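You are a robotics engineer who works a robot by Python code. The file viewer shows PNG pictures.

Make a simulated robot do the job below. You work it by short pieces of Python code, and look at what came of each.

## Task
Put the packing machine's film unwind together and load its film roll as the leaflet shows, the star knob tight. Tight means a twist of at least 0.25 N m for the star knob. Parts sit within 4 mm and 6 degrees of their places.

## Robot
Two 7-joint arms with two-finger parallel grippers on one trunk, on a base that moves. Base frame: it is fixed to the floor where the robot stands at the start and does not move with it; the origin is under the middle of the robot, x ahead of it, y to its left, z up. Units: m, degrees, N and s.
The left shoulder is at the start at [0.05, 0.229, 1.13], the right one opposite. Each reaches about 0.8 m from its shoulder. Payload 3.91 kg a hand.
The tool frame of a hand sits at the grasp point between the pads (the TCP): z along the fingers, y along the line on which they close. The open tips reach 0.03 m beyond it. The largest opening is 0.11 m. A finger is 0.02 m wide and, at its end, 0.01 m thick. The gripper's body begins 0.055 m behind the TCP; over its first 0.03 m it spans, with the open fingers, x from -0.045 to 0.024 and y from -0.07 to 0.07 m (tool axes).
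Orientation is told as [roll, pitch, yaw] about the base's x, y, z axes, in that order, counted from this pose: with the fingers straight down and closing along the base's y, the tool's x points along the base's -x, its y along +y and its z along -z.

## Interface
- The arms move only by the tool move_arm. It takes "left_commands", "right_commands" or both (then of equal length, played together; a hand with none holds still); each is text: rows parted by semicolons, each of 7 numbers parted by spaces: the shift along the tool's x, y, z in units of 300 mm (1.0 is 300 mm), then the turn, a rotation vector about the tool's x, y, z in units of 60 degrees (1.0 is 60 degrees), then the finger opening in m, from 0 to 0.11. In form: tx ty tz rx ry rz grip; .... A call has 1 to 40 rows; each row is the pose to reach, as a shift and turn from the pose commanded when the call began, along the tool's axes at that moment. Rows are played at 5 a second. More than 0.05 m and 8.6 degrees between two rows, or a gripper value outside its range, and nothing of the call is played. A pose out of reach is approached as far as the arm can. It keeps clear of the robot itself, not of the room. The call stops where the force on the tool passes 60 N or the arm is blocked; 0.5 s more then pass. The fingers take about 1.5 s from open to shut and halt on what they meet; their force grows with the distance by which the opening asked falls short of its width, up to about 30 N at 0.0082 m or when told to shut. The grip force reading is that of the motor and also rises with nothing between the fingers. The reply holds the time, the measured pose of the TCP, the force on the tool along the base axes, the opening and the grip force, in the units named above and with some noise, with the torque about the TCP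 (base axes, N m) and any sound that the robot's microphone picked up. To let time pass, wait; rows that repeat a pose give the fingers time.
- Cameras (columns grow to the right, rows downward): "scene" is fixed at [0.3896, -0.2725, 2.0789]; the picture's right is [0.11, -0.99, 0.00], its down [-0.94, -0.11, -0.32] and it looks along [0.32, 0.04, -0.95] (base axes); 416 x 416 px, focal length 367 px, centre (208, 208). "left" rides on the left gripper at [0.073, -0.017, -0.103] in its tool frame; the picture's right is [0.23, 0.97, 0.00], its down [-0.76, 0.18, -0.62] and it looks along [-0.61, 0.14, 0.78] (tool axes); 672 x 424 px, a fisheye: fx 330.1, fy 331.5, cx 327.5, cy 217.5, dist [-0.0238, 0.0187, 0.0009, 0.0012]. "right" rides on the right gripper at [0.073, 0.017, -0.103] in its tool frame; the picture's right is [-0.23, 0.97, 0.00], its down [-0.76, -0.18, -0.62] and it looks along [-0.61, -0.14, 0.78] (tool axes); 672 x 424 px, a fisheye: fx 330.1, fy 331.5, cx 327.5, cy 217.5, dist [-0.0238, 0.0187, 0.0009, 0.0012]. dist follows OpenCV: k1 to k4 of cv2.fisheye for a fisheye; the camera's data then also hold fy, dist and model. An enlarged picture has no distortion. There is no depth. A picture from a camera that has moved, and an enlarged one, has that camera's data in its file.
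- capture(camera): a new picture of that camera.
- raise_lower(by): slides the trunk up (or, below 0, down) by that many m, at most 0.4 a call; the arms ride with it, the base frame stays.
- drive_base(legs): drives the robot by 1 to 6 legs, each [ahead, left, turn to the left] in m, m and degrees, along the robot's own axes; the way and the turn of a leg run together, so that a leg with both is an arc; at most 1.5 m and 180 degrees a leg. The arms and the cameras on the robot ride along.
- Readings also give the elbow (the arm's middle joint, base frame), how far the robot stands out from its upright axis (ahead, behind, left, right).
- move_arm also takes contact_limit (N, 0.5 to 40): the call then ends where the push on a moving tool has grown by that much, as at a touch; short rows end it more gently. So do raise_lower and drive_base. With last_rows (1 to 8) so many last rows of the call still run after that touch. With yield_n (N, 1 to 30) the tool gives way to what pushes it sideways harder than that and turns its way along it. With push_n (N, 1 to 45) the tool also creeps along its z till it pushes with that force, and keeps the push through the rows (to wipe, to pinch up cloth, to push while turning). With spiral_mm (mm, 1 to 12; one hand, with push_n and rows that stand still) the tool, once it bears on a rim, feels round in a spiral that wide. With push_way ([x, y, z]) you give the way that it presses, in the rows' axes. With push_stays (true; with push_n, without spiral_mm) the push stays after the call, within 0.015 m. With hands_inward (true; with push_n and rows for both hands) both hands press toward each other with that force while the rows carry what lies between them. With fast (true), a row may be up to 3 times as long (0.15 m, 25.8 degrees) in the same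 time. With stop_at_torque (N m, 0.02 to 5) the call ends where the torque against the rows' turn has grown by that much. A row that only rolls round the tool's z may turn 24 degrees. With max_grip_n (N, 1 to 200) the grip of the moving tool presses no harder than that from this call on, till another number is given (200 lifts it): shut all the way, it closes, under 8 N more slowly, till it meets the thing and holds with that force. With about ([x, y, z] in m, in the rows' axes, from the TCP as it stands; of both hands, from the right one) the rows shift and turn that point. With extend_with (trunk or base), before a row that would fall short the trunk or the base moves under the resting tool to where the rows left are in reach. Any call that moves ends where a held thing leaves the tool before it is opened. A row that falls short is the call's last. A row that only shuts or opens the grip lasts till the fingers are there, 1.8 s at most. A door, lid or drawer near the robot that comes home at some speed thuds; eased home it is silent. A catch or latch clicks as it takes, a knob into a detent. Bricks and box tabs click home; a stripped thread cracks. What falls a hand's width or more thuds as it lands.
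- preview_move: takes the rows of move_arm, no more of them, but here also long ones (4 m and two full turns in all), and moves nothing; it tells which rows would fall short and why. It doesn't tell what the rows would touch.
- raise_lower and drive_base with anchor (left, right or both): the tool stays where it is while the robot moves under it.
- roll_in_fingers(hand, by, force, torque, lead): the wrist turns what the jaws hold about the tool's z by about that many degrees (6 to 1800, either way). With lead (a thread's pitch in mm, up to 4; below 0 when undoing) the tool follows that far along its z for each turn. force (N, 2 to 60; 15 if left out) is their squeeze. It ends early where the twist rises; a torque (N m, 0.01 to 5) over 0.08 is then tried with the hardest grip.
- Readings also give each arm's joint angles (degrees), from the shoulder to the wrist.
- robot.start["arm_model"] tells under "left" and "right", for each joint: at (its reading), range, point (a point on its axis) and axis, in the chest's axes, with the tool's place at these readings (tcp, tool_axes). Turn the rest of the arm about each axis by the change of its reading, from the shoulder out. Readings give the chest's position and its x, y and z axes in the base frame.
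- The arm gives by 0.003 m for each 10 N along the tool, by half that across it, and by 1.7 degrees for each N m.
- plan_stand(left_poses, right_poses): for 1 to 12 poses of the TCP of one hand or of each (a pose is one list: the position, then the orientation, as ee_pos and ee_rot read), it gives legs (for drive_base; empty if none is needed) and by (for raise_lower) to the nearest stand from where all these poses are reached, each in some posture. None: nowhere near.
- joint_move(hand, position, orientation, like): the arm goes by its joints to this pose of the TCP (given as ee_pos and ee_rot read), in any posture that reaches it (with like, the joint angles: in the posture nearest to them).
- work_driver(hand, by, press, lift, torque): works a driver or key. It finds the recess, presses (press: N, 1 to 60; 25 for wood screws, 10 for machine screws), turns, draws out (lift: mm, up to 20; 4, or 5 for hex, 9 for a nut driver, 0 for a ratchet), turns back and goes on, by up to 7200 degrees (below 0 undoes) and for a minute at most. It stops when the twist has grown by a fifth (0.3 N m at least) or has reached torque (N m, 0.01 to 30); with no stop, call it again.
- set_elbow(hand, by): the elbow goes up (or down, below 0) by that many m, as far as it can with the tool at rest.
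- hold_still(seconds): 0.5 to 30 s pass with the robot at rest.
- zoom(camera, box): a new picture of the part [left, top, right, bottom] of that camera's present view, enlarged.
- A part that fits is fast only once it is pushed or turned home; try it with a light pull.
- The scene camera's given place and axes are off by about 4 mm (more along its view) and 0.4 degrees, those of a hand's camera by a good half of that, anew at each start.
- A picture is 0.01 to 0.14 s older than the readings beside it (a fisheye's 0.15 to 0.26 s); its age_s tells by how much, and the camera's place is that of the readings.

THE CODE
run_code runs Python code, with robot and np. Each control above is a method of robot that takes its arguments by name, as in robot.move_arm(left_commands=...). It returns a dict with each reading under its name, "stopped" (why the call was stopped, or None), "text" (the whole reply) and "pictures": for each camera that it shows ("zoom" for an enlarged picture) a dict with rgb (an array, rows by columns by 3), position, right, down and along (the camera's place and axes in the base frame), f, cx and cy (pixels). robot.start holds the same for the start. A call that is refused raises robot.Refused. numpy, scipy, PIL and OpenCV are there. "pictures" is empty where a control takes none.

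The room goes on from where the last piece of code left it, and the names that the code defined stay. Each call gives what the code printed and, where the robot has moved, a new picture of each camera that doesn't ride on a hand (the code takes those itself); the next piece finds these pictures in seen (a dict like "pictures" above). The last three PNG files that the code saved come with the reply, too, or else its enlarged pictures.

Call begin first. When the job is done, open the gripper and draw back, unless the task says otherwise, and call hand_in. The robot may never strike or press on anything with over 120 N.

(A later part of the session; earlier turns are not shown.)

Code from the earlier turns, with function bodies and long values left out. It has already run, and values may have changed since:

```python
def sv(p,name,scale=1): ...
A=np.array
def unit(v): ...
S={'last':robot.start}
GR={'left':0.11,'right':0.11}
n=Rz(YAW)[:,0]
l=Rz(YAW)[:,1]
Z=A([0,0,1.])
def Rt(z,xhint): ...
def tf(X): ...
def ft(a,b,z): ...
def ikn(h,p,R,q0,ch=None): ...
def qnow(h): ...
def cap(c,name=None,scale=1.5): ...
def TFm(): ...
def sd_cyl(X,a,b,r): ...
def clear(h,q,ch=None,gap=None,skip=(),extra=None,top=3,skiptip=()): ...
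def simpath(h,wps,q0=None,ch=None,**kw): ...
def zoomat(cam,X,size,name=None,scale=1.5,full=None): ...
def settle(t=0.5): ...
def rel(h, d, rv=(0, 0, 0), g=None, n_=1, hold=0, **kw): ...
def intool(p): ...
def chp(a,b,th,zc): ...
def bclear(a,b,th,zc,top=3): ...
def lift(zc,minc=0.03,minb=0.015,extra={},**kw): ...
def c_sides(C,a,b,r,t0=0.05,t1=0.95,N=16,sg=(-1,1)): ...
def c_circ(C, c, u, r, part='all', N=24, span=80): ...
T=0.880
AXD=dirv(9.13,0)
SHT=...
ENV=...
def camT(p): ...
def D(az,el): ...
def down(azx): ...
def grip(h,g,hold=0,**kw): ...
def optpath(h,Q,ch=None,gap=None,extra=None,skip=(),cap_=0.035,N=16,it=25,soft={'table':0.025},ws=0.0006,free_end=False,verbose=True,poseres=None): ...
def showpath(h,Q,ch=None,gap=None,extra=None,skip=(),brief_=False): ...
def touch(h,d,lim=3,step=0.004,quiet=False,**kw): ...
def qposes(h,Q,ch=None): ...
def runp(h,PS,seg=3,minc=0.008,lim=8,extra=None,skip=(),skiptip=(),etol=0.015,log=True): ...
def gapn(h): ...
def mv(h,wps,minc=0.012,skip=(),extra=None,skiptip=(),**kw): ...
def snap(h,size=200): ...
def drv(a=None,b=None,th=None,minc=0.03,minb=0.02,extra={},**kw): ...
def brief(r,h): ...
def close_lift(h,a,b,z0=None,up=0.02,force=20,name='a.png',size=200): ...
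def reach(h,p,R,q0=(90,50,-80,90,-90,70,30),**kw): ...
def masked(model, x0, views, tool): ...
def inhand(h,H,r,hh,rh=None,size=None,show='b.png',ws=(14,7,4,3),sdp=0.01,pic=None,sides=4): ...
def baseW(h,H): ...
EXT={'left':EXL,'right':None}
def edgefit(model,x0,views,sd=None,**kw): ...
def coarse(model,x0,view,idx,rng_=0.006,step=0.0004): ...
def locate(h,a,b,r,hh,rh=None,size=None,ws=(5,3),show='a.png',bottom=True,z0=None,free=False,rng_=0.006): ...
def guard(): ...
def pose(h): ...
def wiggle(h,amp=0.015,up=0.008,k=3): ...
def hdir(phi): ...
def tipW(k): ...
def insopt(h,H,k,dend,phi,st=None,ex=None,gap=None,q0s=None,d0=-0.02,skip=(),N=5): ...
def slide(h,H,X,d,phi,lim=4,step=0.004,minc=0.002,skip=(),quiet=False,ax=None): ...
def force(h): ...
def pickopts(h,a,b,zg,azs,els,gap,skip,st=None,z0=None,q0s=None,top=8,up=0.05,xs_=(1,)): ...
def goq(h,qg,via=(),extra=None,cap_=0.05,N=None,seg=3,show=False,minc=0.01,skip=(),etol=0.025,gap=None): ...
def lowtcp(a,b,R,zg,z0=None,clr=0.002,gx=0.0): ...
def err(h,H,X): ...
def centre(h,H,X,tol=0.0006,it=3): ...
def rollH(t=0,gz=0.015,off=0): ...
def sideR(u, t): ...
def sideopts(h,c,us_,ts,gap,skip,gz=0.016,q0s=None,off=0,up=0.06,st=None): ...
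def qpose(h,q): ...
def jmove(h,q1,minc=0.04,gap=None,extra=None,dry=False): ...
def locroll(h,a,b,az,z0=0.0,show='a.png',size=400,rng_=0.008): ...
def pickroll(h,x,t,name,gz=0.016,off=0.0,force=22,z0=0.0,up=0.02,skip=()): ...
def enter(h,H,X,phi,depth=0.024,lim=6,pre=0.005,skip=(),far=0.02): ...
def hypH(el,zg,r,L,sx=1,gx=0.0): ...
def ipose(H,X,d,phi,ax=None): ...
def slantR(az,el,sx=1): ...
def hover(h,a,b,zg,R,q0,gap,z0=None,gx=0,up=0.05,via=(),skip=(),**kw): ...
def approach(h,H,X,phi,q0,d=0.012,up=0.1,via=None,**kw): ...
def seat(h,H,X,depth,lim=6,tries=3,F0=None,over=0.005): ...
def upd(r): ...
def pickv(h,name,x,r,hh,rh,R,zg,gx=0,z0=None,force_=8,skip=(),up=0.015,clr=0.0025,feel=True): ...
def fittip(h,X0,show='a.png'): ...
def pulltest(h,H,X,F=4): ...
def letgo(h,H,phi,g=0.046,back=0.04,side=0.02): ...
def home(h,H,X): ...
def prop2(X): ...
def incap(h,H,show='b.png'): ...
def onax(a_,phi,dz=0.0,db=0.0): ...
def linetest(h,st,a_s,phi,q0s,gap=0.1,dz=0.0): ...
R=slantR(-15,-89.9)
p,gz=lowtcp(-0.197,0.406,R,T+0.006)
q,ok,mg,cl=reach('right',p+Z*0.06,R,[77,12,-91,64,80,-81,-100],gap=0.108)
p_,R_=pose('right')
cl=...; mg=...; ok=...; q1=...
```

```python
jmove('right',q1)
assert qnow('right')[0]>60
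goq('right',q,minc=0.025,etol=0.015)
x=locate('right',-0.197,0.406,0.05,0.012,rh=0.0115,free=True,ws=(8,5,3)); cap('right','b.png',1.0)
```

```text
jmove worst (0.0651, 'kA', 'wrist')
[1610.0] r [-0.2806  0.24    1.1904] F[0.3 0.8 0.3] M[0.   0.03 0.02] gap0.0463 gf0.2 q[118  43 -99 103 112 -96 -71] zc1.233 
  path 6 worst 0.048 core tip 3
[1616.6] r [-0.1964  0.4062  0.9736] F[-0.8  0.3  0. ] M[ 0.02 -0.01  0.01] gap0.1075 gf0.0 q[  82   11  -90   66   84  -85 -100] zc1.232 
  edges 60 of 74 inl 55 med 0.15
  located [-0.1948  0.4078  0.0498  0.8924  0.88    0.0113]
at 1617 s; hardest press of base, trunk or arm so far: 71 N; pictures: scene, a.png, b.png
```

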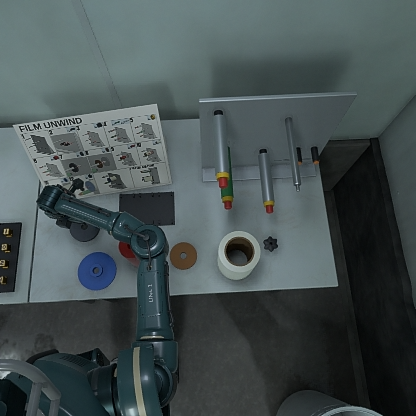

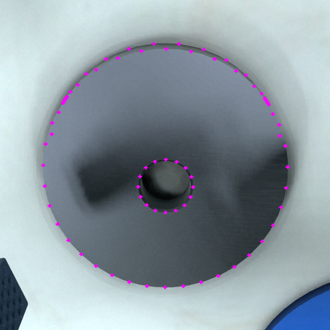

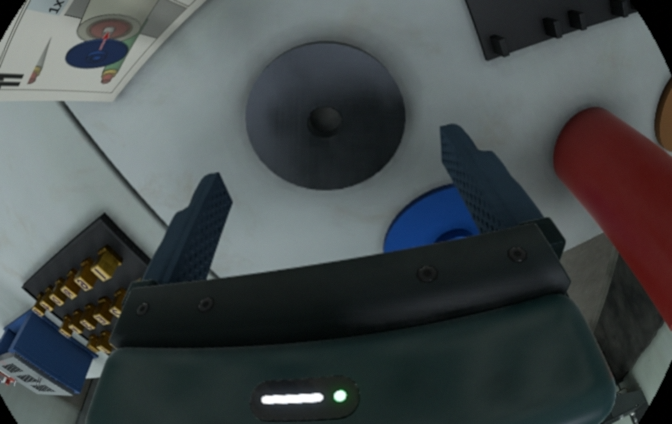

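```python
grip('right',0.11); R=down(-15); p,gz=lowtcp(x[0],x[1],R,T+0.006,clr=0.02)
mv('right',(p,R),skip=('dark',),quiet=True,step=0.008); settle(); e=p-pose('right')[0]; e[2]=0; print(e@TFm())
if np.linalg.norm(e)>0.001: rel('right',e)
p,gz=lowtcp(x[0],x[1],R,T+0.006,clr=0.001)
r=mv('right',(p,R),skip=('dark',),skiptip=('table',),step=0.003,contact_limit=3,minc=0.003); settle(1); F_0=force('right'); print(tf(pose('right')[0])-tf(p))
if pose('right')[0][2]<T+0.034:
    HR=close_lift('right',x[0],x[1],up=0.012,force=25,size=400); print(force('right')-F_0)
    inhand('right',HR,0.05,0.012,rh=0.0113,sdp=0.02,size=330)
```

```text
[1617.5] r [-0.1961  0.4064  0.9739] F[ 0.  -0.4  0. ] M[-0.01  0.   -0.03] gap0.1075 gf0.0 q[  82   11  -90   66   84  -85 -100] zc1.232 
[ 0.0005 -0.0006  0.    ]
[1622.0] r [-0.1954  0.4076  0.9129] F[-0.3  0.   0.1] M[-0.04  0.01  0.01] gap0.1075 gf0.1 q[  76    9  -92   61   80  -80 -102] zc1.232 
     clear [(0.0422, 'rack', 'finger'), (0.0514, 'core', 'fore')]
[-0.0005 -0.0001  0.0022]
[1624.0] r [-0.1953  0.4077  0.9132] F[0.4 1.6 1. ] M[-0.24  0.21 -0.02] gap0.0974 gf24.1 q[  76    9  -92   61   80  -80 -102] zc1.232 
[1626.6] r [-0.1952  0.4083  0.9228] F[ 0.1 -0.3 -6.4] M[-0.01 -0.01  0.  ] gap0.0974 gf24.0 q[  77    9  -91   62   80  -81 -102] zc1.231 
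  gap 0.0974 -> 0.0974 loc [ 0.0005 -0.0001  0.0332]
[-0.3 -0.2 -7.1]
  edges 64 of 90 inl 58 med 0.19
  in hand: base [-0.0002  0.0003  0.0326] was [ 0.0005 -0.0001  0.0332] tilt [0.24 0.12]
at 1627 s; hardest press of base, trunk or arm so far: 71 N; pictures: scene, a.png, b.png
```

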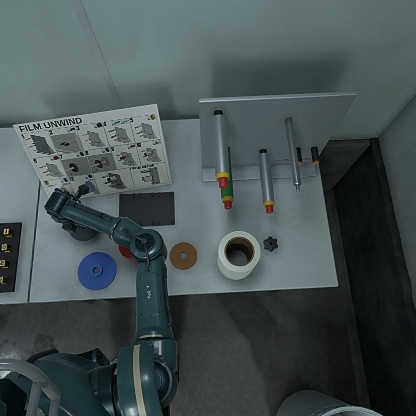

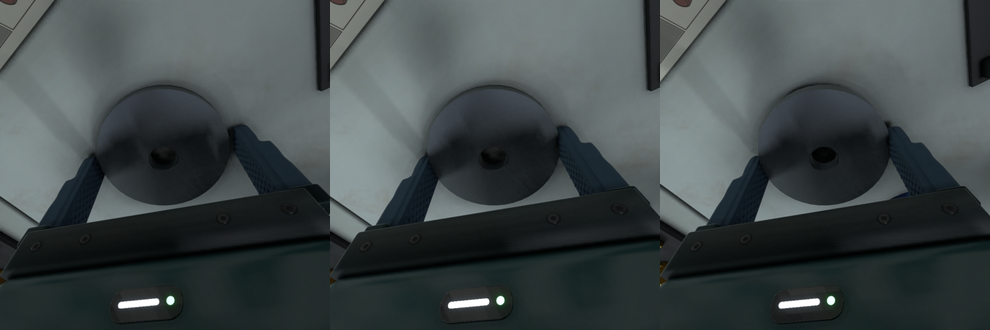

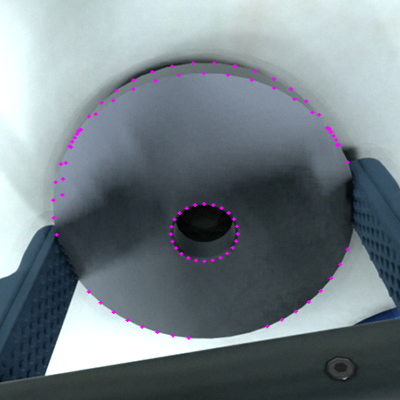

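```python
r=touch('right',-Z*0.014,lim=7,step=0.002); grip('right',0.106,hold=1); settle(); 
r=touch('right',-Z*0.005,lim=2.5,step=0.001); settle(1); brief(S['last'],'right')
if force('right')[2]>0.8: rel('right',Z*0.0008)
c_=tf(baseW('right',HR)); HR=close_lift('right',c_[0],c_[1],up=0.012,force=200,size=400,name=None)
for t in (0.5,5,10):
    settle(t); Ht=dict(HR); inhand('right',Ht,0.05,0.012,rh=0.0113,sdp=0.02,size=330,show='b.png' if t==10 else None,ws=(8,5,3)); print(gapn('right'),force('right'))
```

```text
[1628.2] r [-0.1945  0.4086  0.9122] F[-0.6 -0.5 -2.4] M[ 0.15 -0.07  0.01] gap0.0974 gf23.7 q[  76    9  -91   61   80  -80 -102] zc1.232 
[1629.5] r [-0.1942  0.4086  0.9124] F[ 0.8  0.8 -0.4] M[-0.01 -0.01  0.  ] gap0.1064 gf0.0 q[  76    9  -91   61   80  -80 -102] zc1.232 
[1630.9] r [-0.1947  0.4075  0.9102] F[-0.1  0.1  1.2] M[ 0.02 -0.    0.01] gap0.1064 gf0.1 q[  76    8  -91   61   80  -80 -102] zc1.232 STOP stopped in row 2 (right hand): the force on the tool changed by as much as was asked; the commanded 
[1631.9] r [-0.1947  0.4075  0.9102] F[0.7 0.4 0. ] M[-0.01 -0.02  0.03] gap0.1063 gf0.1 q[  76    8  -91   61   80  -80 -102] zc1.232 
[1632.9] r [-0.1954  0.4089  0.9113] F[-0.4  0.3  0.4] M[ 0.01 -0.    0.02] gap0.0976 gf29.9 q[  76    9  -91   61   79  -80 -102] zc1.232 
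[1635.5] r [-0.1947  0.4075  0.924 ] F[-0.2 -0.2 -6.3] M[0.   0.02 0.02] gap0.0976 gf30.5 q[  77    9  -91   62   80  -81 -102] zc1.232 
  gap 0.0976 -> 0.0976 loc [0.0008 0.0015 0.0313]
  edges 69 of 89 inl 63 med 0.21
  in hand: base [0.0012 0.0001 0.031 ] was [0.0008 0.0015 0.0313] tilt [0.16 0.08]
0.0976 [-0.5 -0.6 -7.1]
  edges 67 of 89 inl 62 med 0.22
  in hand: base [0.0011 0.0001 0.0311] was [0.0008 0.0015 0.0313] tilt [0.05 0.09]
0.0976 [ 0.2  0.4 -6. ]
  edges 72 of 89 inl 66 med 0.22
  in hand: base [0.0011 0.0001 0.031 ] was [0.0008 0.0015 0.0313] tilt [0.12 0.1 ]
0.0976 [ 0.3  0.  -7.4]
at 1651 s; hardest press of base, trunk or arm so far: 71 N; pictures: scene, b.png
```

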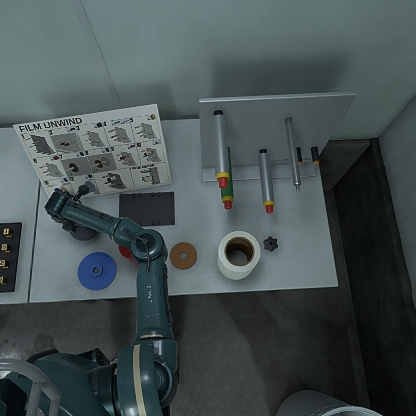

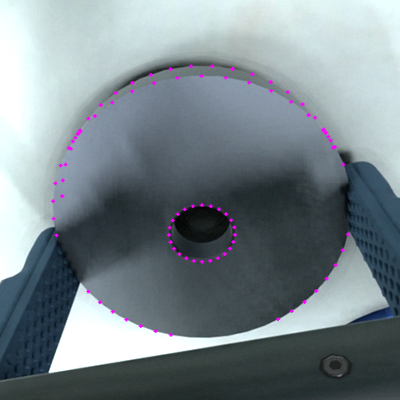

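```python
wiggle('right',amp=0.01,up=0.01,k=2); inhand('right',HR,0.05,0.012,rh=0.0113,sdp=0.02,size=330,show=None,ws=(8,5,3)); HR.update(L=0.012,r=0.05); del ENV['dark']
def discpts(H,r,k=14):
    u=H['ax']; e1=unit(np.cross([0,1,0],u)); e2=np.cross(u,e1); c=H['base']-u*H['L']/2; t=np.linspace(0,2*np.pi,k,endpoint=False)
    return ([c+(r-0.008)*(np.cos(a_)*e1+np.sin(a_)*e2) for a_ in t]+[c],0.011)
EXT['right']=discpts(HR,0.05); EXd={'right':EXT['right']}
STD=(-0.87,0.10,0,1.22)
qf,ok=ikn('right',*onax(-0.30,-90,db=0.088),[50,50,-45,115,5,-45,-25],chp(*STD)); print(qf.round(),ok,tf(qpose('right',qf)[0]),clear('right',qf,extra=EXT['right']))
p_,R_=pose('right'); qv,ok=ikn('right',p_+Z*0.15-l*0.02,R_,qnow('right'))
Q=optpath('right',[qnow('right'),qv,qf],cap_=0.06,N=16,it=15,extra=EXT['right'],soft={'table':0.03,'rack':0.02})
```

```text
[1653.1] r [-0.1968  0.407   0.9244] F[-0.8 -0.5 -7.4] M[-0.01  0.01  0.  ] gap0.0976 gf29.6 q[  76    9  -90   63   79  -82 -101] zc1.232 
  edges 73 of 89 inl 65 med 0.2
  in hand: base [0.0011 0.0001 0.031 ] was [0.0008 0.0015 0.0313] tilt [0.08 0.08]
[ 46.  54. -43. 122.  -4. -57. -24.] True [-0.1303  0.1952  1.2023] [(0.0353, 'roll', 'elbow'), (0.1069, 'core', 'body'), (0.117, 'cA', 'cam')]
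0 [-0.196  0.408  0.923] z [-0.  0. -1.] x [ 1.  -0.3 -0. ] [  76    9  -90   63   79  -82 -101] 0.007 table held
1 [-0.185  0.405  0.955] z [ 0.1  0.  -1. ] x [ 0.9 -0.3  0. ] [ 78  12 -86  67  77 -83 -97] 0.016 table held
2 [-0.175  0.397  0.983] z [ 0.1  0.1 -1. ] x [ 0.9 -0.4  0.1] [ 79  15 -83  71  74 -84 -94] 0.044 table held
3 [-0.164  0.386  1.008] z [ 0.2  0.1 -1. ] x [ 0.9 -0.4  0.1] [ 79  18 -80  75  71 -84 -89] 0.066 leaf held
4 [-0.151  0.37   1.031] z [ 0.3  0.1 -1. ] x [ 0.8 -0.5  0.2] [ 79  21 -77  79  67 -84 -85] 0.07 leaf held
5 [-0.137  0.351  1.053] z [ 0.4  0.1 -0.9] x [ 0.8 -0.6  0.2] [ 79  25 -74  83  63 -84 -80] 0.073 leaf held
6 [-0.122  0.326  1.074] z [ 0.5  0.1 -0.9] x [ 0.7 -0.7  0.2] [ 78  29 -71  87  58 -82 -75] 0.075 leaf held
7 [-0.107  0.297  1.096] z [ 0.6  0.1 -0.8] x [ 0.6 -0.8  0.3] [ 77  34 -68  91  53 -81 -70] 0.077 leaf held
8 [-0.094  0.263  1.118] z [ 0.7  0.1 -0.7] x [ 0.5 -0.8  0.3] [ 75  39 -65  96  46 -78 -65] 0.072 roll elbow
9 [-0.086  0.226  1.14 ] z [ 0.8  0.1 -0.6] x [ 0.3 -0.9  0.3] [ 73  44 -62 100  40 -76 -59] 0.065 roll elbow
10 [-0.083  0.189  1.162] z [ 0.9  0.1 -0.5] x [ 0.2 -0.9  0.3] [ 70  50 -59 105  33 -73 -53] 0.062 roll elbow
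11 [-0.086  0.159  1.181] z [ 0.9  0.  -0.4] x [ 0.1 -1.   0.3] [ 67  54 -56 109  26 -69 -47] 0.061 roll elbow
12 [-0.094  0.14   1.196] z [ 1.   0.  -0.3] x [ 0.1 -1.   0.2] [ 63  58 -53 113  19 -66 -41] 0.062 rA cam
13 [-0.105  0.136  1.206] z [ 1.   0.  -0.2] x [ 0.  -1.   0.2] [ 58  60 -50 117  11 -63 -35] 0.06 cA cam
14 [-0.115  0.15   1.209] z [ 1.   0.1 -0.1] x [ 0.1 -1.   0.1] [ 52  60 -47 119   4 -60 -29] 0.057 roll elbow
15 [-0.13   0.195  1.202] z [ 1.   0.2 -0. ] x [ 0.2 -1.  -0. ] [ 46  54 -43 122  -4 -57 -24] 0.035 roll elbow
at 1654 s; hardest press of base, trunk or arm so far: 71 N; pictures: scene, 2356_zoom.png
```

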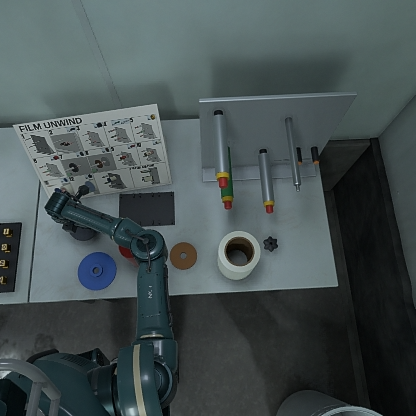

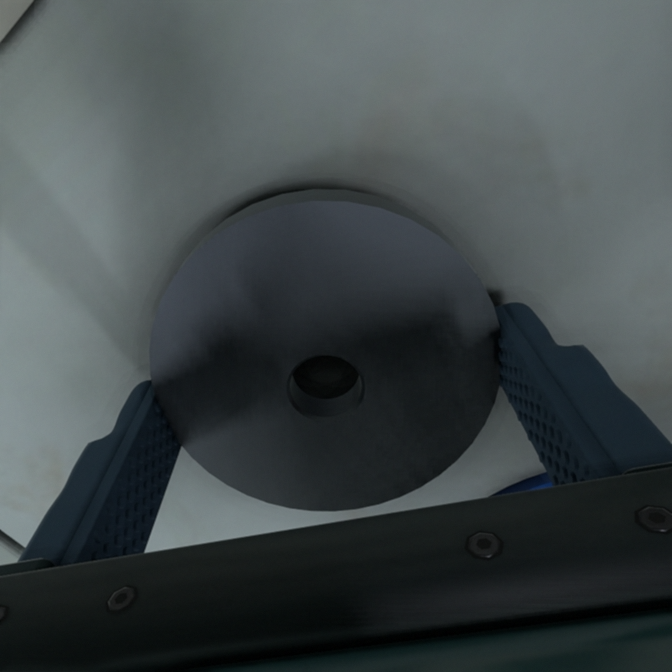

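```python
qf,ok=ikn('right',*onax(-0.30,-90,db=0.088),[85,65,-85,122,-5,-50,0],chp(*STD)); print(qf.round(),ok,clear('right',qf,extra=EXT['right']))
Q=optpath('right',[qnow('right'),qv,qf],cap_=0.06,N=16,it=15,extra=EXT['right'],soft={'table':0.03,'rack':0.02},verbose=False)
runp('right',qposes('right',Q)[1:],seg=3,lim=None,etol=0.02,minc=0.005,extra=EXT['right'],log=False)
Ht=dict(HR); inhand('right',Ht,0.05,0.012,rh=0.0113,sdp=0.02,size=330,show=None,ws=(8,5,3))
drv(a=-0.87,extra=EXd); drv(th=0,extra=EXd); print(tf(pose('right')[0])); drv(a=-0.87,b=0.10,extra=EXd); lift(1.22,extra=EXd); print(tf(pose('right')[0]),gapn('right'))
Ht=dict(HR); inhand('right',Ht,0.05,0.012,rh=0.0113,sdp=0.02,size=330,show=None,ws=(8,5,3)); cap('right','b.png',1.2)
```

```text
[ 82.  63. -87. 122.  -6. -59.   1.] True [(0.107, 'core', 'body'), (0.1102, 'roll', 'elbow'), (0.117, 'cA', 'cam')]
[1664.4] r [-0.1311  0.1955  1.2022] F[ 0.6 -0.1 -7.2] M[-0.03  0.17  0.  ] gap0.0976 gf29.7 q[ 74  62 -79 122  -7 -59  -2] zc1.236 
  edges 73 of 89 inl 70 med 0.16
  in hand: base [0.0011 0.0001 0.0311] was [0.0008 0.0015 0.0313] tilt [0.11 0.03]
stand [-0.8679  0.3502  9.3227  1.237 ] None sweep ((0.0926, 'core', 'finger', 'right'), (0.1381, 'legL', 'thigh')) []
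stand [-0.8698  0.35    0.0842  1.2376] None sweep ((0.0934, 'core', 'finger', 'right'), (0.2529, 'legL', 'thigh')) []
[-0.2986  0.1015  1.2014]
stand [-0.871   0.0951  0.0965  1.238 ] None sweep ((0.0478, 'kA', 'held', 'right'), (0.1753, 'drum', 'foot')) []
stand [-0.8704  0.0964  0.0908  1.2228] None sweep ((0.056, 'main', 'held', 'right'), (0.1702, 'drum', 'foot'))
[-0.2985 -0.1508  1.1844] 0.0976
  edges 73 of 89 inl 67 med 0.19
  in hand: base [0.0011 0.0001 0.0311] was [0.0008 0.0015 0.0313] tilt [-0.06  0.07]
at 1671 s; hardest press of base, trunk or arm so far: 71 N; pictures: scene, b.png
```

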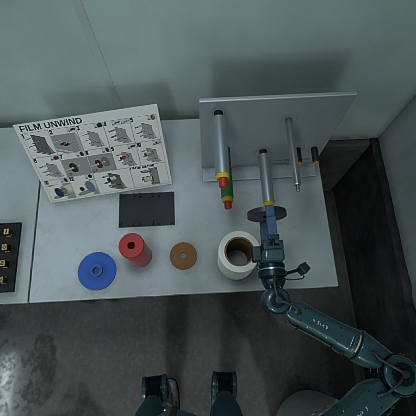

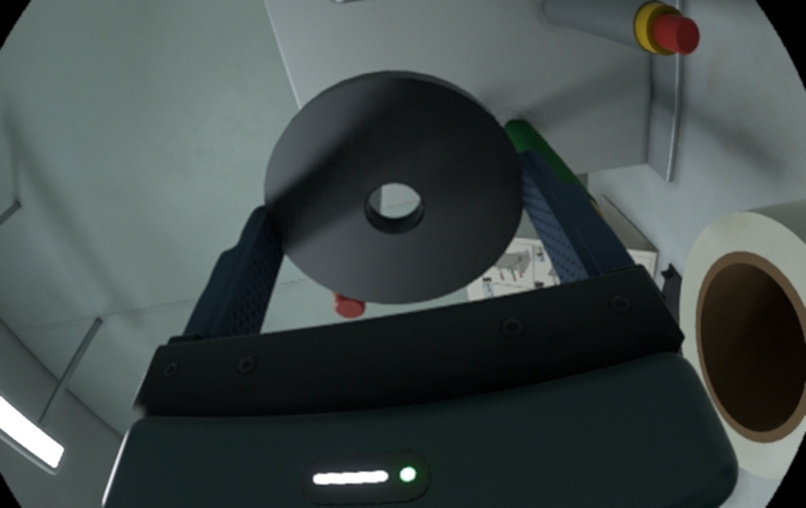

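```python
XM=tipW('main'); HR['ax']=unit(A([0.0015,0.0,1.0]))
mv('right',ipose(HR,XM+l*0.05,0.04,-90),extra=EXT['right'],step=0.01,contact_limit=5); settle()
def fitmain(h,X0,show='a.png',size=112):
    settle(); p=zoomat(h,X0,size); q=camT(p)
    def m(x,q,i):
        t=X0+l*x[0]+Z*x[1]; C=q['position']; return [c_sides(C,t+AXD*0.003,t+AXD*0.03,0.01,0,1,12),c_circ(C,t+AXD*0.0016,AXD,0.01,'far',14,70),c_sides(C,t-AXD*0.013,t-AXD*0.002,0.005,0,1,6),c_circ(C,t-AXD*0.0157,AXD,0.0042,'all',14)]
    x=coarse(m,np.zeros(2),(p,q),(0,1),0.0035,0.0002); x=edgefit(m,x,[(p,q)],sd=[.003,.003],ws=(6,4,3),show=show,w_=400,gain=2,minedge=0.04)
    print('  main off (b,z) mm',(x*1000).round(2)); S['pic']=p; return X0+l*x[0]+Z*x[1]
Xm=fitmain('right',XM); sv(S['pic'],'b.png',0.8)
```

```text
[1673.2] r [-0.2732 -0.1868  1.1888] F[-0.3  0.2 -6.7] M[-0.02  0.18 -0.01] gap0.0976 gf30.3 q[ 74  64 -77 115  -6 -50  -2] zc1.223 
     clear [(0.0603, 'main', 'tip'), (0.0908, 'roll', 'finger')]
  edges 44 of 64 inl 41 med 0.31
  main off (b,z) mm [-1.25 -0.5 ]
at 1674 s; hardest press of base, trunk or arm so far: 71 N; pictures: scene, a.png, b.png
```

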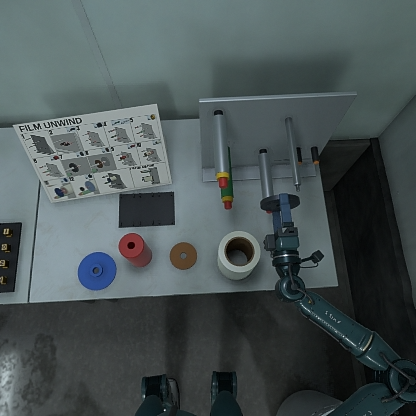

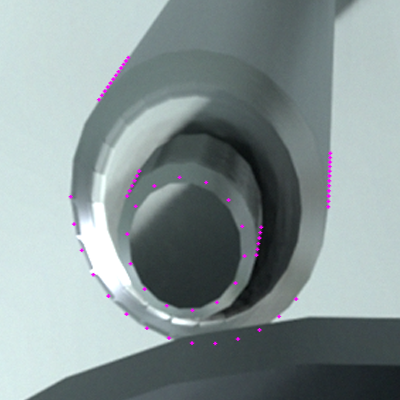

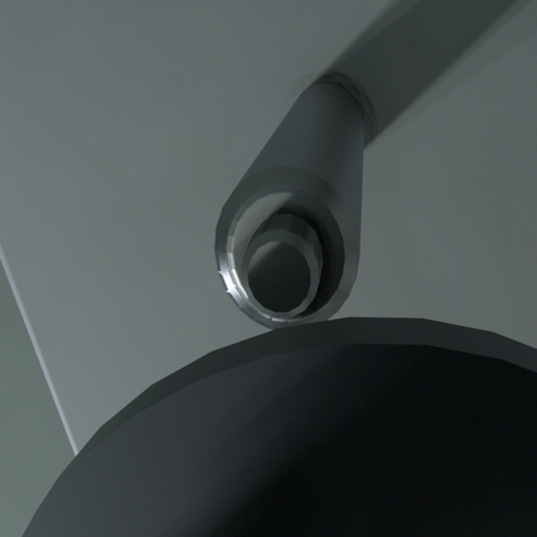

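```python
mv('right',[ipose(HR,Xm,0.035,-90),ipose(HR,Xm,0.022,-90)],step=0.008,contact_limit=5,quiet=True,minc=0.004); centre('right',HR,Xm)
r=touch('right',AXD*0.016,lim=5,step=0.003); print(err('right',HR,Xm)); sv(snap('right',150),'a.png',0.6)
if not r['stopped']:
    r=seat('right',HR,Xm,0.015,lim=7)
sv(snap('right',150),'b.png',0.6)
```

```text
centred [-22.4   1.    0.6]
[1681.7] r [-0.238  -0.2373  1.1893] F[ 0.6 -0.1 -6.6] M[ 0.02  0.21 -0.04] gap0.0976 gf29.3 q[ 74  65 -75 104  -5 -38  -2] zc1.223 
[-5.7  0.4 -0.7]
   centred [-5.2  0.2  0.4]
[1687.0] r [-0.213  -0.2381  1.1906] F[-0.3 -0.1 -6.8] M[0.02 0.16 0.02] gap0.0976 gf29.5 q[ 74  62 -75  98  -4 -36  -4] zc1.223 
    [19.3 -0.4  0.6]
at 1687 s; hardest press of base, trunk or arm so far: 71 N; pictures: scene, a.png, b.png
```

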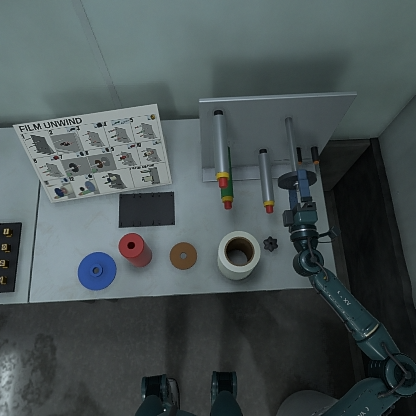

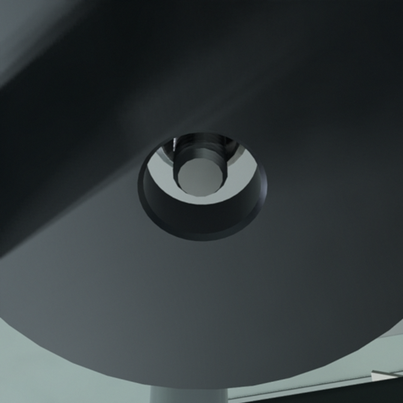

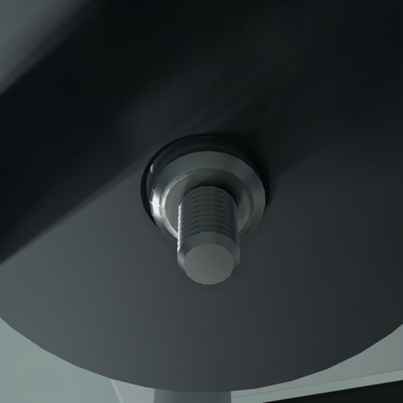

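```python
r=touch('right',AXD*0.031,lim=8,step=0.003); print(err('right',HR,Xm))
for i in range(3):
    settle(1); Fz=force('right')[2]; print(Fz)
    if Fz>-3: break
    rel('right',-Z*0.0009)
aD=tf(baseW('right',HR))[0]; grip('right',0.11,hold=1); EXT['right']=None
touch('right',-AXD*0.09,lim=4,step=0.006)
def discenv(a1,a2,r_): 
    t=SHT['main']; return lambda X:sd_cyl(X,[a1,t[1],t[2]],[a2,t[1],t[2]],r_)
ENV['stack']=discenv(aD-0.012,aD,0.05); print(aD)
def pushH(t=55): return dict(base=A([-0.01,0,0.03]),ax=A([-np.sin(np.radians(t)),0,np.cos(np.radians(t))]))
HP=pushH()
for st in [(-0.73,0.04,0,1.22),(-0.73,0.0,0,1.22),(-0.76,0.0,10,1.22)]:
    print(st,bclear(*st,top=1),insopt('right',HP,'main',0.19,-90,st,gap=0.032,skip=('stack',),d0=0.02,q0s=[[60,70,-60,100,90,-20,-20],[60,70,-60,100,0,20,80]]))
```

```text
[1689.6] r [-0.1818 -0.2367  1.1894] F[ 0.4 -0.5 -6.4] M[0.02 0.17 0.02] gap0.0976 gf29.8 q[ 77  57 -77  90  -5 -32  -3] zc1.223 
[50.5  1.  -0.6]
-7.0
-7.3
-4.1
[1695.3] r [-0.1822 -0.2363  1.1891] F[ 0.1 -0.3  0.2] M[ 0.    0.   -0.01] gap0.11 gf0.1 q[ 76  56 -77  89  -5 -32  -3] zc1.223 
[1699.3] r [-0.2726 -0.2389  1.1869] F[ 0.2  0.1 -0.2] M[0.   0.02 0.03] gap0.11 gf0.1 q[ 71  70 -75 112  -7 -41   0] zc1.223 
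-0.15101791138815657
(-0.73, 0.04, 0, 1.22) [(0.1568, 'drum', 'foot')] (0.064, (0.0498, 'gusR', 'plug'), (0.0306, 'plate', 'plug'), 9, array([ 36,  72, -29,  99, 155, -39,  15]), array([ 70,  39, -43,  45, 138, -60,  12]))
(-0.73, 0.0, 0, 1.22) [(0.1214, 'drum', 'foot')] (0.075, (0.0497, 'gusR', 'plug'), (0.0306, 'plate', 'plug'), 16, array([ 38,  69, -32, 104, 148, -32,  21]), array([ 67,  38, -43,  52, 136, -53,  16]))
(-0.76, 0.0, 10, 1.22) [(0.1027, 'drum', 'foot')] (0.054, (0.0497, 'gusR', 'plug'), (0.0306, 'plate', 'plug'), 3, array([  1,  79,   3, 104, 161, -32,  11]), array([ 61,  49, -36,  54, 136, -54,  16]))
at 1699 s; hardest press of base, trunk or arm so far: 71 N; pictures: scene
```

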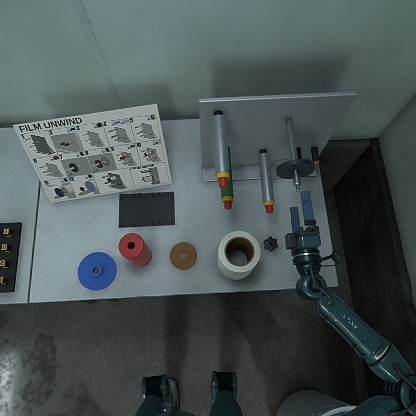

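```python
STP=(-0.73,0.01,0,1.22)
for phi in (-70,-55,-40): print(phi,insopt('right',HP,'main',0.19,phi,STP,gap=0.032,skip=('stack',),d0=0.0,q0s=[[60,70,-60,100,100,-40,20]]))
PH=-55
qf,ok=ikn('right',*ipose(HP,XM+hdir(PH)*0.05,0.0,PH),[50,65,-45,110,110,-50,30],chp(*STP)); print(qf.round(),ok,tf(qpose('right',qf)[0]),clear('right',qf,gap=0.032))
GR['right']=0.032; goq('right',qf,minc=0.025)
drv(b=0.01); drv(a=-0.73); print(err('right',HP,XM))
```

```text
-70 (0.087, (0.0563, 'gusR', 'plug'), (0.0306, 'plate', 'plug'), 33, array([ 60,  78, -50, 108, 131, -38,  34]), array([ 77,  41, -54,  52, 123, -57,  20]))
-55 (0.087, (0.0621, 'gusR', 'body'), (0.0305, 'plate', 'plug'), 35, array([ 69,  75, -53, 109, 111, -49,  46]), array([ 82,  40, -56,  54, 108, -62,  24]))
-40 (0.087, (0.0688, 'gusR', 'body'), (0.0305, 'plate', 'plug'), 34, array([ 78,  71, -55, 110,  97, -62,  52]), array([ 87,  38, -59,  55,  95, -67,  26]))
[ 60.  74. -36. 103. 113. -59.  42.] True [-0.3681 -0.2055  1.2328] [(0.129, 'main', 'tip'), (0.1624, 'roll', 'tip'), (0.1777, 'kA', 'tip')]
  path 10 worst 0.048 main tip 1
[1707.3] r [-0.369  -0.207   1.2327] F[-0.5 -0.7  0.4] M[-0.01  0.    0.  ] gap0.0319 gf0.0 q[ 73  77 -50 103 117 -57  41] zc1.211 
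stand [-0.8711  0.0081  0.0908  1.2104] None sweep ((0.1273, 'main', 'tip', 'right'), (0.0859, 'drum', 'foot')) []
stand [-0.7279  0.0076 -0.0486  1.2115] None sweep ((0.0355, 'main', 'tip', 'right'), (0.0839, 'drum', 'foot')) []
[ -2.  -42.8  30.8]
at 1711 s; hardest press of base, trunk or arm so far: 71 N; pictures: scene
```

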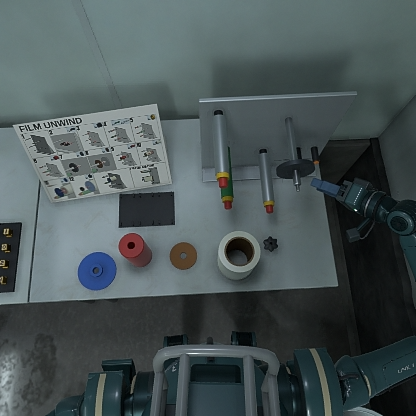

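```python
def pushstack(a_from,a_end,lim=12):
    d0=a_from-SHT['main'][0]-0.012
    mv('right',[ipose(HP,Xm+hdir(PH)*0.035,-d0,PH),ipose(HP,Xm,-d0,PH)],minc=0.002,step=0.006,contact_limit=4,quiet=True); centre('right',HP,Xm,it=2)
    sv(snap('right',220),'a.png',0.6)
    for i in range(12):
        a_=tf(baseW('right',HP))[0]; d=min(0.03,a_end+0.008-a_)
        if d<0.002: break
        e=baseW('right',HP)-Xm; e-=(e@AXD)*AXD; c=-e if np.linalg.norm(e)>0.001 else e*0
        s=simpath('right',[(pose('right')[0]+AXD*min(d,max(a_end-a_,0.001)),pose('right')[1])],skip=('stack',),skiptip=('main',))
        assert s['ok'] and s['worst'][0]>0.003,s
        r=touch('right',AXD*d+c,lim=lim,step=0.005 if a_+d<a_end-0.003 else 0.0025,quiet=True); print('  ',tf(baseW('right',HP)),(force('right')@TFm()).round(1),s['worst'],'STOP' if r['stopped'] else '')
        if r['stopped']: break
    sv(snap('right',300),'b.png',0.7)
pushstack(aD-0.012,-0.0172)
```

```text
centred [25.2  2.3  0.5]
   [-0.1452 -0.2403  1.1889] [-2.   0.9  0.5] (0.0406, 'main', 'body') 
   [-0.115  -0.2394  1.1901] [-0.9  0.7 -0.6] (0.0427, 'main', 'body') 
   [-0.0866 -0.2387  1.1913] [-1.7  0.5  0. ] (0.0416, 'main', 'cam') 
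   [-0.0564 -0.2399  1.1896] [-1.9 -0.1  0.2] (0.0372, 'main', 'cam') 
   [-0.0253 -0.2386  1.1878] [-2.1  0.7 -1.3] (0.0242, 'plate', 'tip') 
   [-0.0173 -0.2382  1.1907] [-4.3  0.8  0. ] (0.015, 'plate', 'tip') STOP
at 1726 s; hardest press of base, trunk or arm so far: 71 N; pictures: scene, a.png, b.png
```

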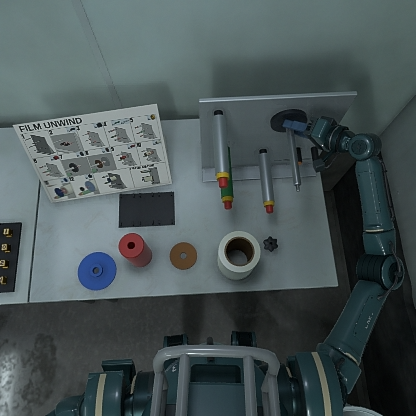

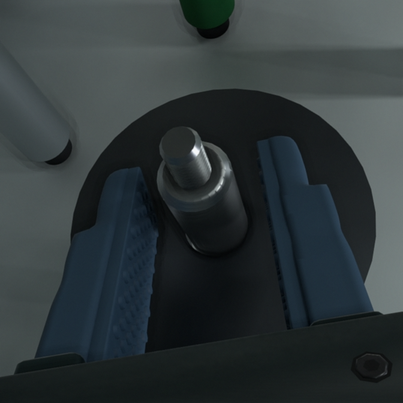

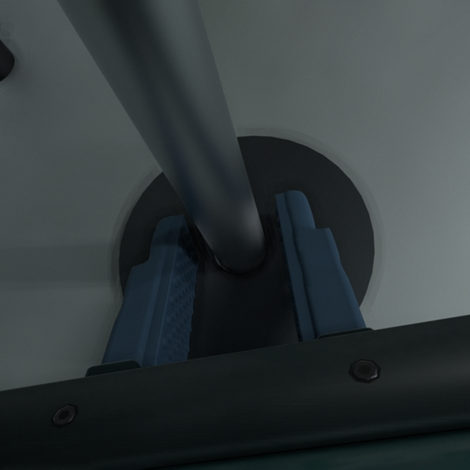

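```python
ENV['stack']=discenv(-0.0172,-0.0052,0.05)
touch('right',-AXD*0.02,lim=5,step=0.005,quiet=True)
mv('right',[ipose(HP,Xm+hdir(PH)*0.04,-0.13,PH),ipose(HP,Xm+hdir(PH)*0.06,0.06,PH)],minc=0.002,quiet=True)
zoomat('scene',ft(-0.03,-0.2376,1.19),70,'c.png',0.9)
GR['right']=0.104
R=down(0); hover('right',-0.31,0.081,T+0.003,R,[80,15,-90,90,75,-80,-110],0.104,skip=('brown',),up=0.06,minc=0.018,etol=0.015,via=[ikn('right',ft(-0.34,-0.08,1.16),down(-40),[95,55,-80,120,95,-90,-70])[0]])
x=locate('right',-0.31,0.081,0.045,0.006,rh=0.011,free=True,ws=(8,5,3)); sv(S['pic'],'b.png',0.8)
```

```text
grasp [  76.    2.  -93.   81.   77.  -85. -100.] True 25 (0.0341, 'core', 'finger')
  path 15 worst 0.033 core finger 14
[1743.2] r [-0.3091  0.0798  0.9704] F[ 0.4  1.1 -0.3] M[ 0.02 -0.   -0.02] gap0.1037 gf0.2 q[ 81   3 -88  85  81 -91 -98] zc1.209 
  edges 65 of 74 inl 60 med 0.25
  located [-0.3089  0.0817  0.045   0.8871  0.88    0.0102]
at 1744 s; hardest press of base, trunk or arm so far: 71 N; pictures: scene, c.png, a.png, b.png
```

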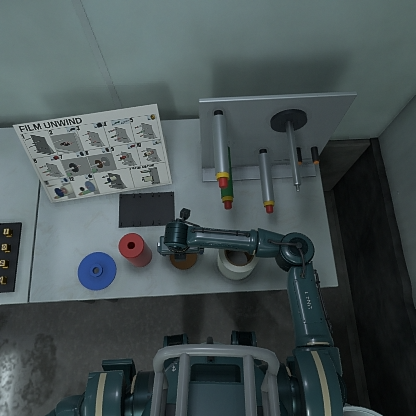

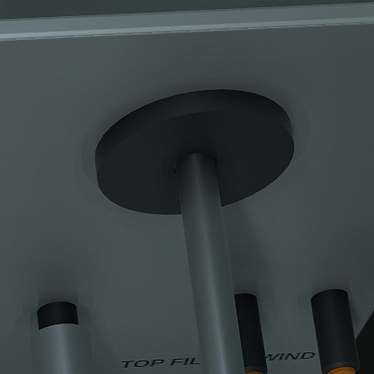

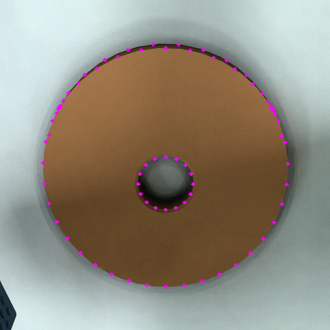

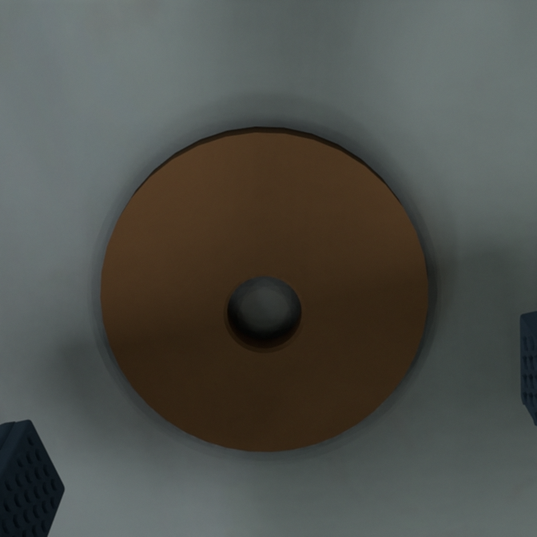

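```python
p,gz=lowtcp(x[0],x[1],R,T+0.003,clr=0.004)
mv('right',(p,R),skip=('brown',),skiptip=('table',),step=0.005,contact_limit=3,minc=0.003); settle(); e=p-pose('right')[0]; e[2]=0; print(e@TFm())
if np.linalg.norm(e)>0.001: rel('right',e)
r=touch('right',-Z*0.008,lim=2.5,step=0.001); settle(1); brief(S['last'],'right')
if force('right')[2]>1.2: rel('right',Z*0.0006)
HR=close_lift('right',x[0],x[1],up=0.01,force=14,size=400); del ENV['brown']
inhand('right',HR,0.045,0.007,rh=0.011,sdp=0.02,size=300,ws=(8,5,3),show=None)
wiggle('right',amp=0.006,up=0.008,k=3); settle(3); Ht=dict(HR); inhand('right',Ht,0.045,0.007,rh=0.011,sdp=0.02,size=300,ws=(8,5,3));
```

```text
[1746.6] r [-0.3106  0.081   0.9133] F[ 0.   0.1 -0.7] M[ 0.    0.01 -0.01] gap0.1037 gf0.0 q[  75    2  -92   82   76  -85 -100] zc1.209 
     clear [(0.0338, 'roll', 'fore'), (0.0351, 'core', 'finger')]
[0.0017 0.0008 0.    ]
[1749.2] r [-0.3091  0.0824  0.91  ] F[-0.1 -0.8  0.9] M[-0.   -0.03  0.02] gap0.1037 gf0.1 q[  75    2  -92   81   76  -85 -100] zc1.209 STOP stopped in row 5 (right hand): the force on the tool changed by as much as was asked; the commanded 
[1750.2] r [-0.3111  0.0821  0.9095] F[-0.  -0.7  0.3] M[-0.02 -0.02 -0.02] gap0.1037 gf0.1 q[  75    2  -92   81   76  -85 -100] zc1.209 
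[1751.7] r [-0.311   0.0821  0.9095] F[-0.7  0.2  0.5] M[-0.01  0.    0.02] gap0.0882 gf15.0 q[  75    2  -92   81   76  -85 -100] zc1.209 
[1754.1] r [-0.3095  0.0804  0.9192] F[-0.7  0.1 -0.8] M[ 0.01 -0.    0.01] gap0.0882 gf14.2 q[  76    2  -91   82   76  -86 -100] zc1.209 
  gap 0.0882 -> 0.0882 loc [0.002  0.0004 0.0295]
  edges 56 of 95 inl 46 med 0.36
  in hand: base [ 0.0004 -0.0001  0.0285] was [0.002  0.0004 0.0295] tilt [ 0.52 -1.15]
[1756.9] r [-0.3099  0.0809  0.9212] F[ 0.1  0.1 -0.6] M[-0.02 -0.02  0.01] gap0.0882 gf14.5 q[  76    2  -91   82   76  -86 -100] zc1.209 
  edges 49 of 95 inl 36 med 0.31
  in hand: base [ 0.0007 -0.0002  0.0289] was [0.002  0.0004 0.0295] tilt [-0.77 -1.6 ]
at 1761 s; hardest press of base, trunk or arm so far: 71 N; pictures: scene, a.png, b.png
```

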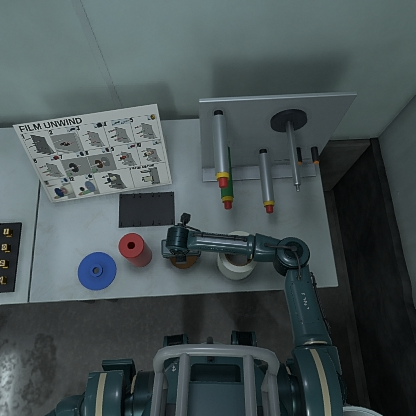

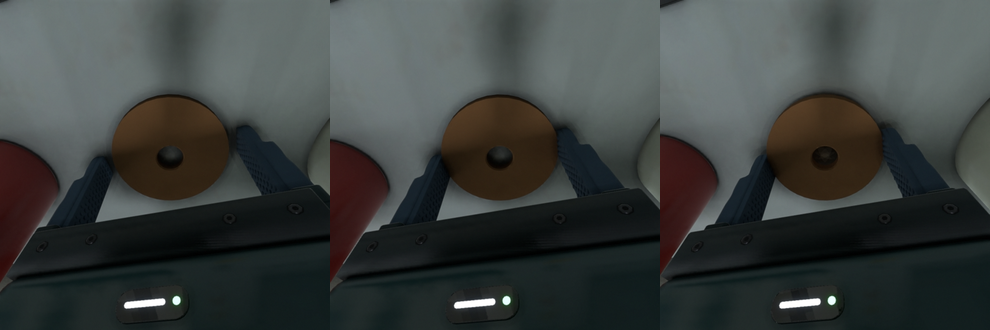

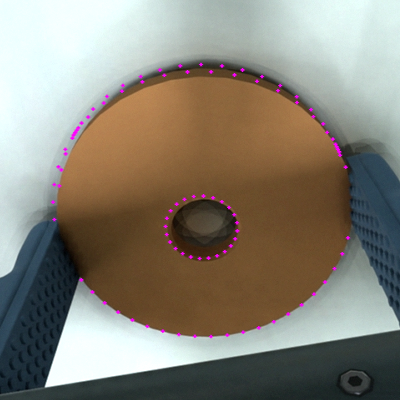

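```python
def indisc(h,H,r,hh,rh,show='b.png',size=300,tilt=0.01):
    up=unit((H['R'].T@Z)*A([1,0,1])); p0,R=pose(h); p=zoomat(h,p0+R@(H['loc']+up*hh),size); q=intool(p); e1=unit(np.cross([0,1,0],up))
    def m(x,q,i):
        C=q['position']; u=unit(up+e1*x[3]); t=x[:3]; return [c_circ(C,t,u,r,'all',48),c_circ(C,t,u,rh,'all',20)]
    x0=np.r_[H['loc']*A([1,0,1])+up*hh,0]; views=[(p,q)]; mm=masked(m,x0,views,[(np.zeros(3),np.eye(3),gapn(h))])
    x=coarse(mm,x0,(p,q),(0,2),0.003,0.0003); x=edgefit(mm,x,views,sd=[.002,.001,.002,tilt],ws=(5,4,3),show=show,w_=400,gain=2.2,minedge=0.03)
    H['ax']=-unit(up+e1*x[3]); H['base']=x[:3]+H['ax']*hh; H.update(L=hh,r=r); print('  disc base',H['base'],'tilt',np.degrees(x[3]).round(2),'was',H['loc']); return H
indisc('right',HR,0.045,0.007,0.0112); EXT['right']=discpts(HR,0.045); EXd={'right':EXT['right']}
p_,R_=pose('right'); qv,ok=ikn('right',p_+Z*0.16+n*0.07,R_,qnow('right'))
qf,ok=ikn('right',ft(-0.16,0.09,1.19),Rt(D(10,0),hdir(-70)),[85,10,-85,110,-5,-70,-10]); print(qf.round(),ok,clear('right',qf,extra=EXT['right']))
Q=optpath('right',[qnow('right'),qv,qf],cap_=0.05,N=14,it=15,extra=EXT['right'],soft={'table':0.03,'rack':0.02})
```

```text
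edges 54 of 62 inl 49 med 0.27
  disc base [-0.0008  0.0003  0.0298] tilt 0.26 was [0.002  0.0004 0.0295]
[ 88.   8. -91.  97.  -3. -80. -19.] True [(0.0363, 'kA', 'cam'), (0.0451, 's1', 'cam'), (0.049, 'cA', 'cam')]
0 [-0.309  0.081  0.92 ] z [ 0.  0. -1.] x [1. 0. 0.] [  76    2  -91   82   76  -86 -100] 0.003 table held
1 [-0.272  0.074  0.942] z [ 0.1 -0.  -1. ] x [ 1.  -0.1  0.1] [ 78   3 -90  81  71 -86 -94] 0.008 table held
2 [-0.243  0.069  0.961] z [ 0.2 -0.  -1. ] x [ 0.9 -0.2  0.2] [ 80   3 -90  80  67 -86 -87] 0.024 table held
3 [-0.22   0.066  0.977] z [ 0.3 -0.  -0.9] x [ 0.9 -0.4  0.3] [ 82   3 -90  80  62 -86 -81] 0.033 rack held
4 [-0.201  0.064  0.991] z [ 0.4 -0.  -0.9] x [ 0.8 -0.4  0.4] [ 83   3 -90  80  57 -86 -75] 0.041 rack held
5 [-0.187  0.064  1.005] z [ 0.5 -0.1 -0.8] x [ 0.7 -0.5  0.5] [ 84   3 -90  80  52 -85 -68] 0.049 rack held
6 [-0.175  0.066  1.017] z [ 0.6 -0.1 -0.8] x [ 0.6 -0.6  0.5] [ 84   3 -91  81  46 -85 -62] 0.058 rack held
7 [-0.167  0.07   1.031] z [ 0.7 -0.  -0.7] x [ 0.5 -0.6  0.6] [ 84   3 -91  83  40 -84 -55] 0.065 kB body
8 [-0.162  0.075  1.046] z [ 0.8 -0.  -0.6] x [ 0.4 -0.7  0.6] [ 85   3 -92  85  34 -83 -49] 0.068 cA cam
9 [-0.159  0.082  1.064] z [ 0.8  0.  -0.5] x [ 0.4 -0.7  0.6] [ 85   3 -92  87  27 -83 -43] 0.066 kA cam
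10 [-0.158  0.088  1.086] z [ 0.9  0.1 -0.4] x [ 0.3 -0.8  0.5] [ 85   4 -92  90  20 -82 -37] 0.063 kA cam
11 [-0.158  0.093  1.114] z [ 0.9  0.1 -0.3] x [ 0.2 -0.8  0.5] [ 86   5 -92  92  13 -81 -31] 0.058 kA cam
12 [-0.159  0.094  1.148] z [ 1.   0.1 -0.2] x [ 0.2 -0.9  0.4] [ 86   6 -92  95   5 -80 -25] 0.05 kA cam
13 [-0.16  0.09  1.19] z [ 1.   0.2 -0. ] x [ 0.2 -0.9  0.3] [ 88   8 -91  97  -3 -80 -19] 0.036 kA cam
at 1761 s; hardest press of base, trunk or arm so far: 71 N; pictures: b.png
```

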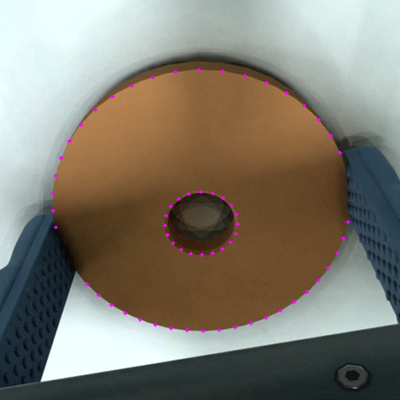

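```python
mv('right',(p_+Z*0.03+n*0.01,R_),quiet=True,step=0.01)
qf,ok=ikn('right',ft(-0.185,0.11,1.19),Rt(D(12,0),hdir(-70)),qf)
goq('right',qf,via=[Q[4]],minc=0.018,N=12,etol=0.02)
drv(a=-0.855,b=0.10,extra=EXd); print(tf(pose('right')[0]),gapn('right'))
q,ok=ikn('right',*ipose(HR,XM+l*0.05,0.06,-90),[74,64,-77,115,-6,-50,-2]); print(q.round(),ok)
goq('right',q,minc=0.02,N=10)
mv('right',ipose(HR,XM+l*0.045,0.04,-90),extra=EXT['right'],step=0.01,contact_limit=5,quiet=True)
indisc('right',HR,0.045,0.007,0.0112); Xm=fitmain('right',XM)
```

```text
path 12 worst 0.033 table held 1
[1770.0] r [-0.184   0.1107  1.1917] F[ 0.8  0.4 -0.2] M[-0.02  0.03 -0.04] gap0.0882 gf14.9 q[ 86   5 -90  99  -4 -82 -20] zc1.216 
stand [-0.8551  0.1012 -0.171   1.2142] None sweep ((0.0573, 'kA', 'cam', 'right'), (0.1295, 'drum', 'foot')) []
[-0.3088  0.2016  1.191 ] 0.0882
[ 74.  69. -77. 122.  -4. -52.  -2.] True
  path 10 worst 0.037 main held 9
[1777.8] r [-0.2917 -0.1882  1.192 ] F[ 0.5  0.1 -1.2] M[-0.01  0.    0.02] gap0.0882 gf14.5 q[ 81  69 -84 122  -4 -52   0] zc1.214 
  edges 37 of 62 inl 31 med 0.31
  disc base [0.0003 0.0005 0.0302] tilt -2.12 was [0.002  0.0004 0.0295]
  edges 47 of 64 inl 42 med 0.25
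  main off (b,z) mm [-1.28 -0.77]
at 1781 s; hardest press of base, trunk or arm so far: 71 N; pictures: scene, b.png, a.png
```

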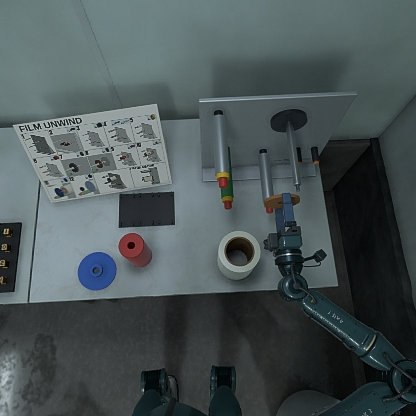

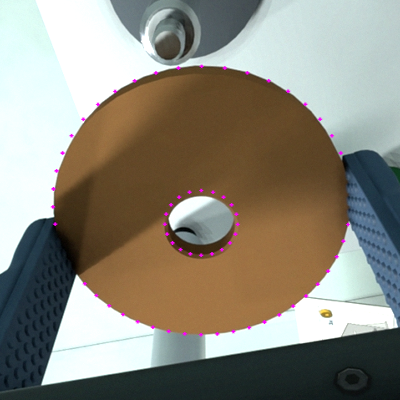

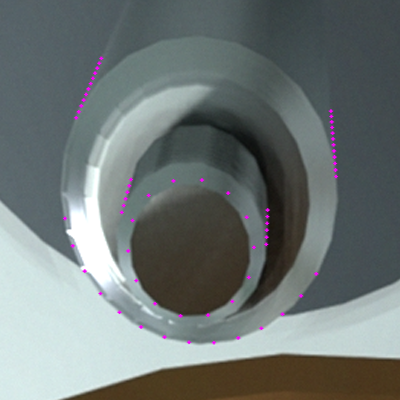

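```python
HR['base']=A([-0.0008,0.0003,0.0298]); HR['ax']=A([0,0,1.0])
mv('right',[ipose(HR,Xm,0.035,-90),ipose(HR,Xm,0.022,-90)],step=0.008,contact_limit=5,quiet=True,minc=0.004); centre('right',HR,Xm)
r=touch('right',AXD*0.016,lim=4,step=0.003); print(err('right',HR,Xm))
if not r['stopped']:
    r=seat('right',HR,Xm,0.015,lim=5)
if not r['stopped']: r=touch('right',AXD*0.03,lim=6,step=0.003); print(err('right',HR,Xm))
sv(snap('right',200),'b.png',0.6)
```

```text
centred [-21.4   0.4   0.9]
[1788.6] r [-0.236  -0.2407  1.1908] F[-0.2  0.4 -0.7] M[-0.01  0.02 -0.02] gap0.0882 gf14.7 q[ 80  68 -81 106  -4 -38   0] zc1.214 
[-4.9 -0.9  0.9]
   centred [-5.4  1.8 -1.8]
[1794.4] r [-0.2302 -0.239   1.1892] F[-1.5 -1.4  0.3] M[-0.04 -0.02 -0.05] gap0.0882 gf14.7 q[ 79  67 -81 105  -4 -37   0] zc1.214 STOP stopped in row 6 (right hand): the force on the tool changed by as much as was asked; the commanded 
    [ 0.9  0.6 -0.7]
   chamfer, side force [-0.  -2.6  2.6]
[1798.2] r [-0.2111 -0.2391  1.1892] F[-0.8 -2.   2.8] M[ 0.01 -0.05 -0.02] gap0.0882 gf14.1 q[ 79  64 -81 100  -4 -36  -1] zc1.214 
    [20.   0.6 -0.6]
[1800.6] r [-0.1808 -0.2381  1.1894] F[-1.6 -1.7  2.3] M[-0.02 -0.09 -0.03] gap0.0882 gf14.6 q[ 80  59 -80  92  -4 -32  -2] zc1.214 
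[50.3  1.6 -0.5]
at 1801 s; hardest press of base, trunk or arm so far: 71 N; pictures: scene, b.png
```

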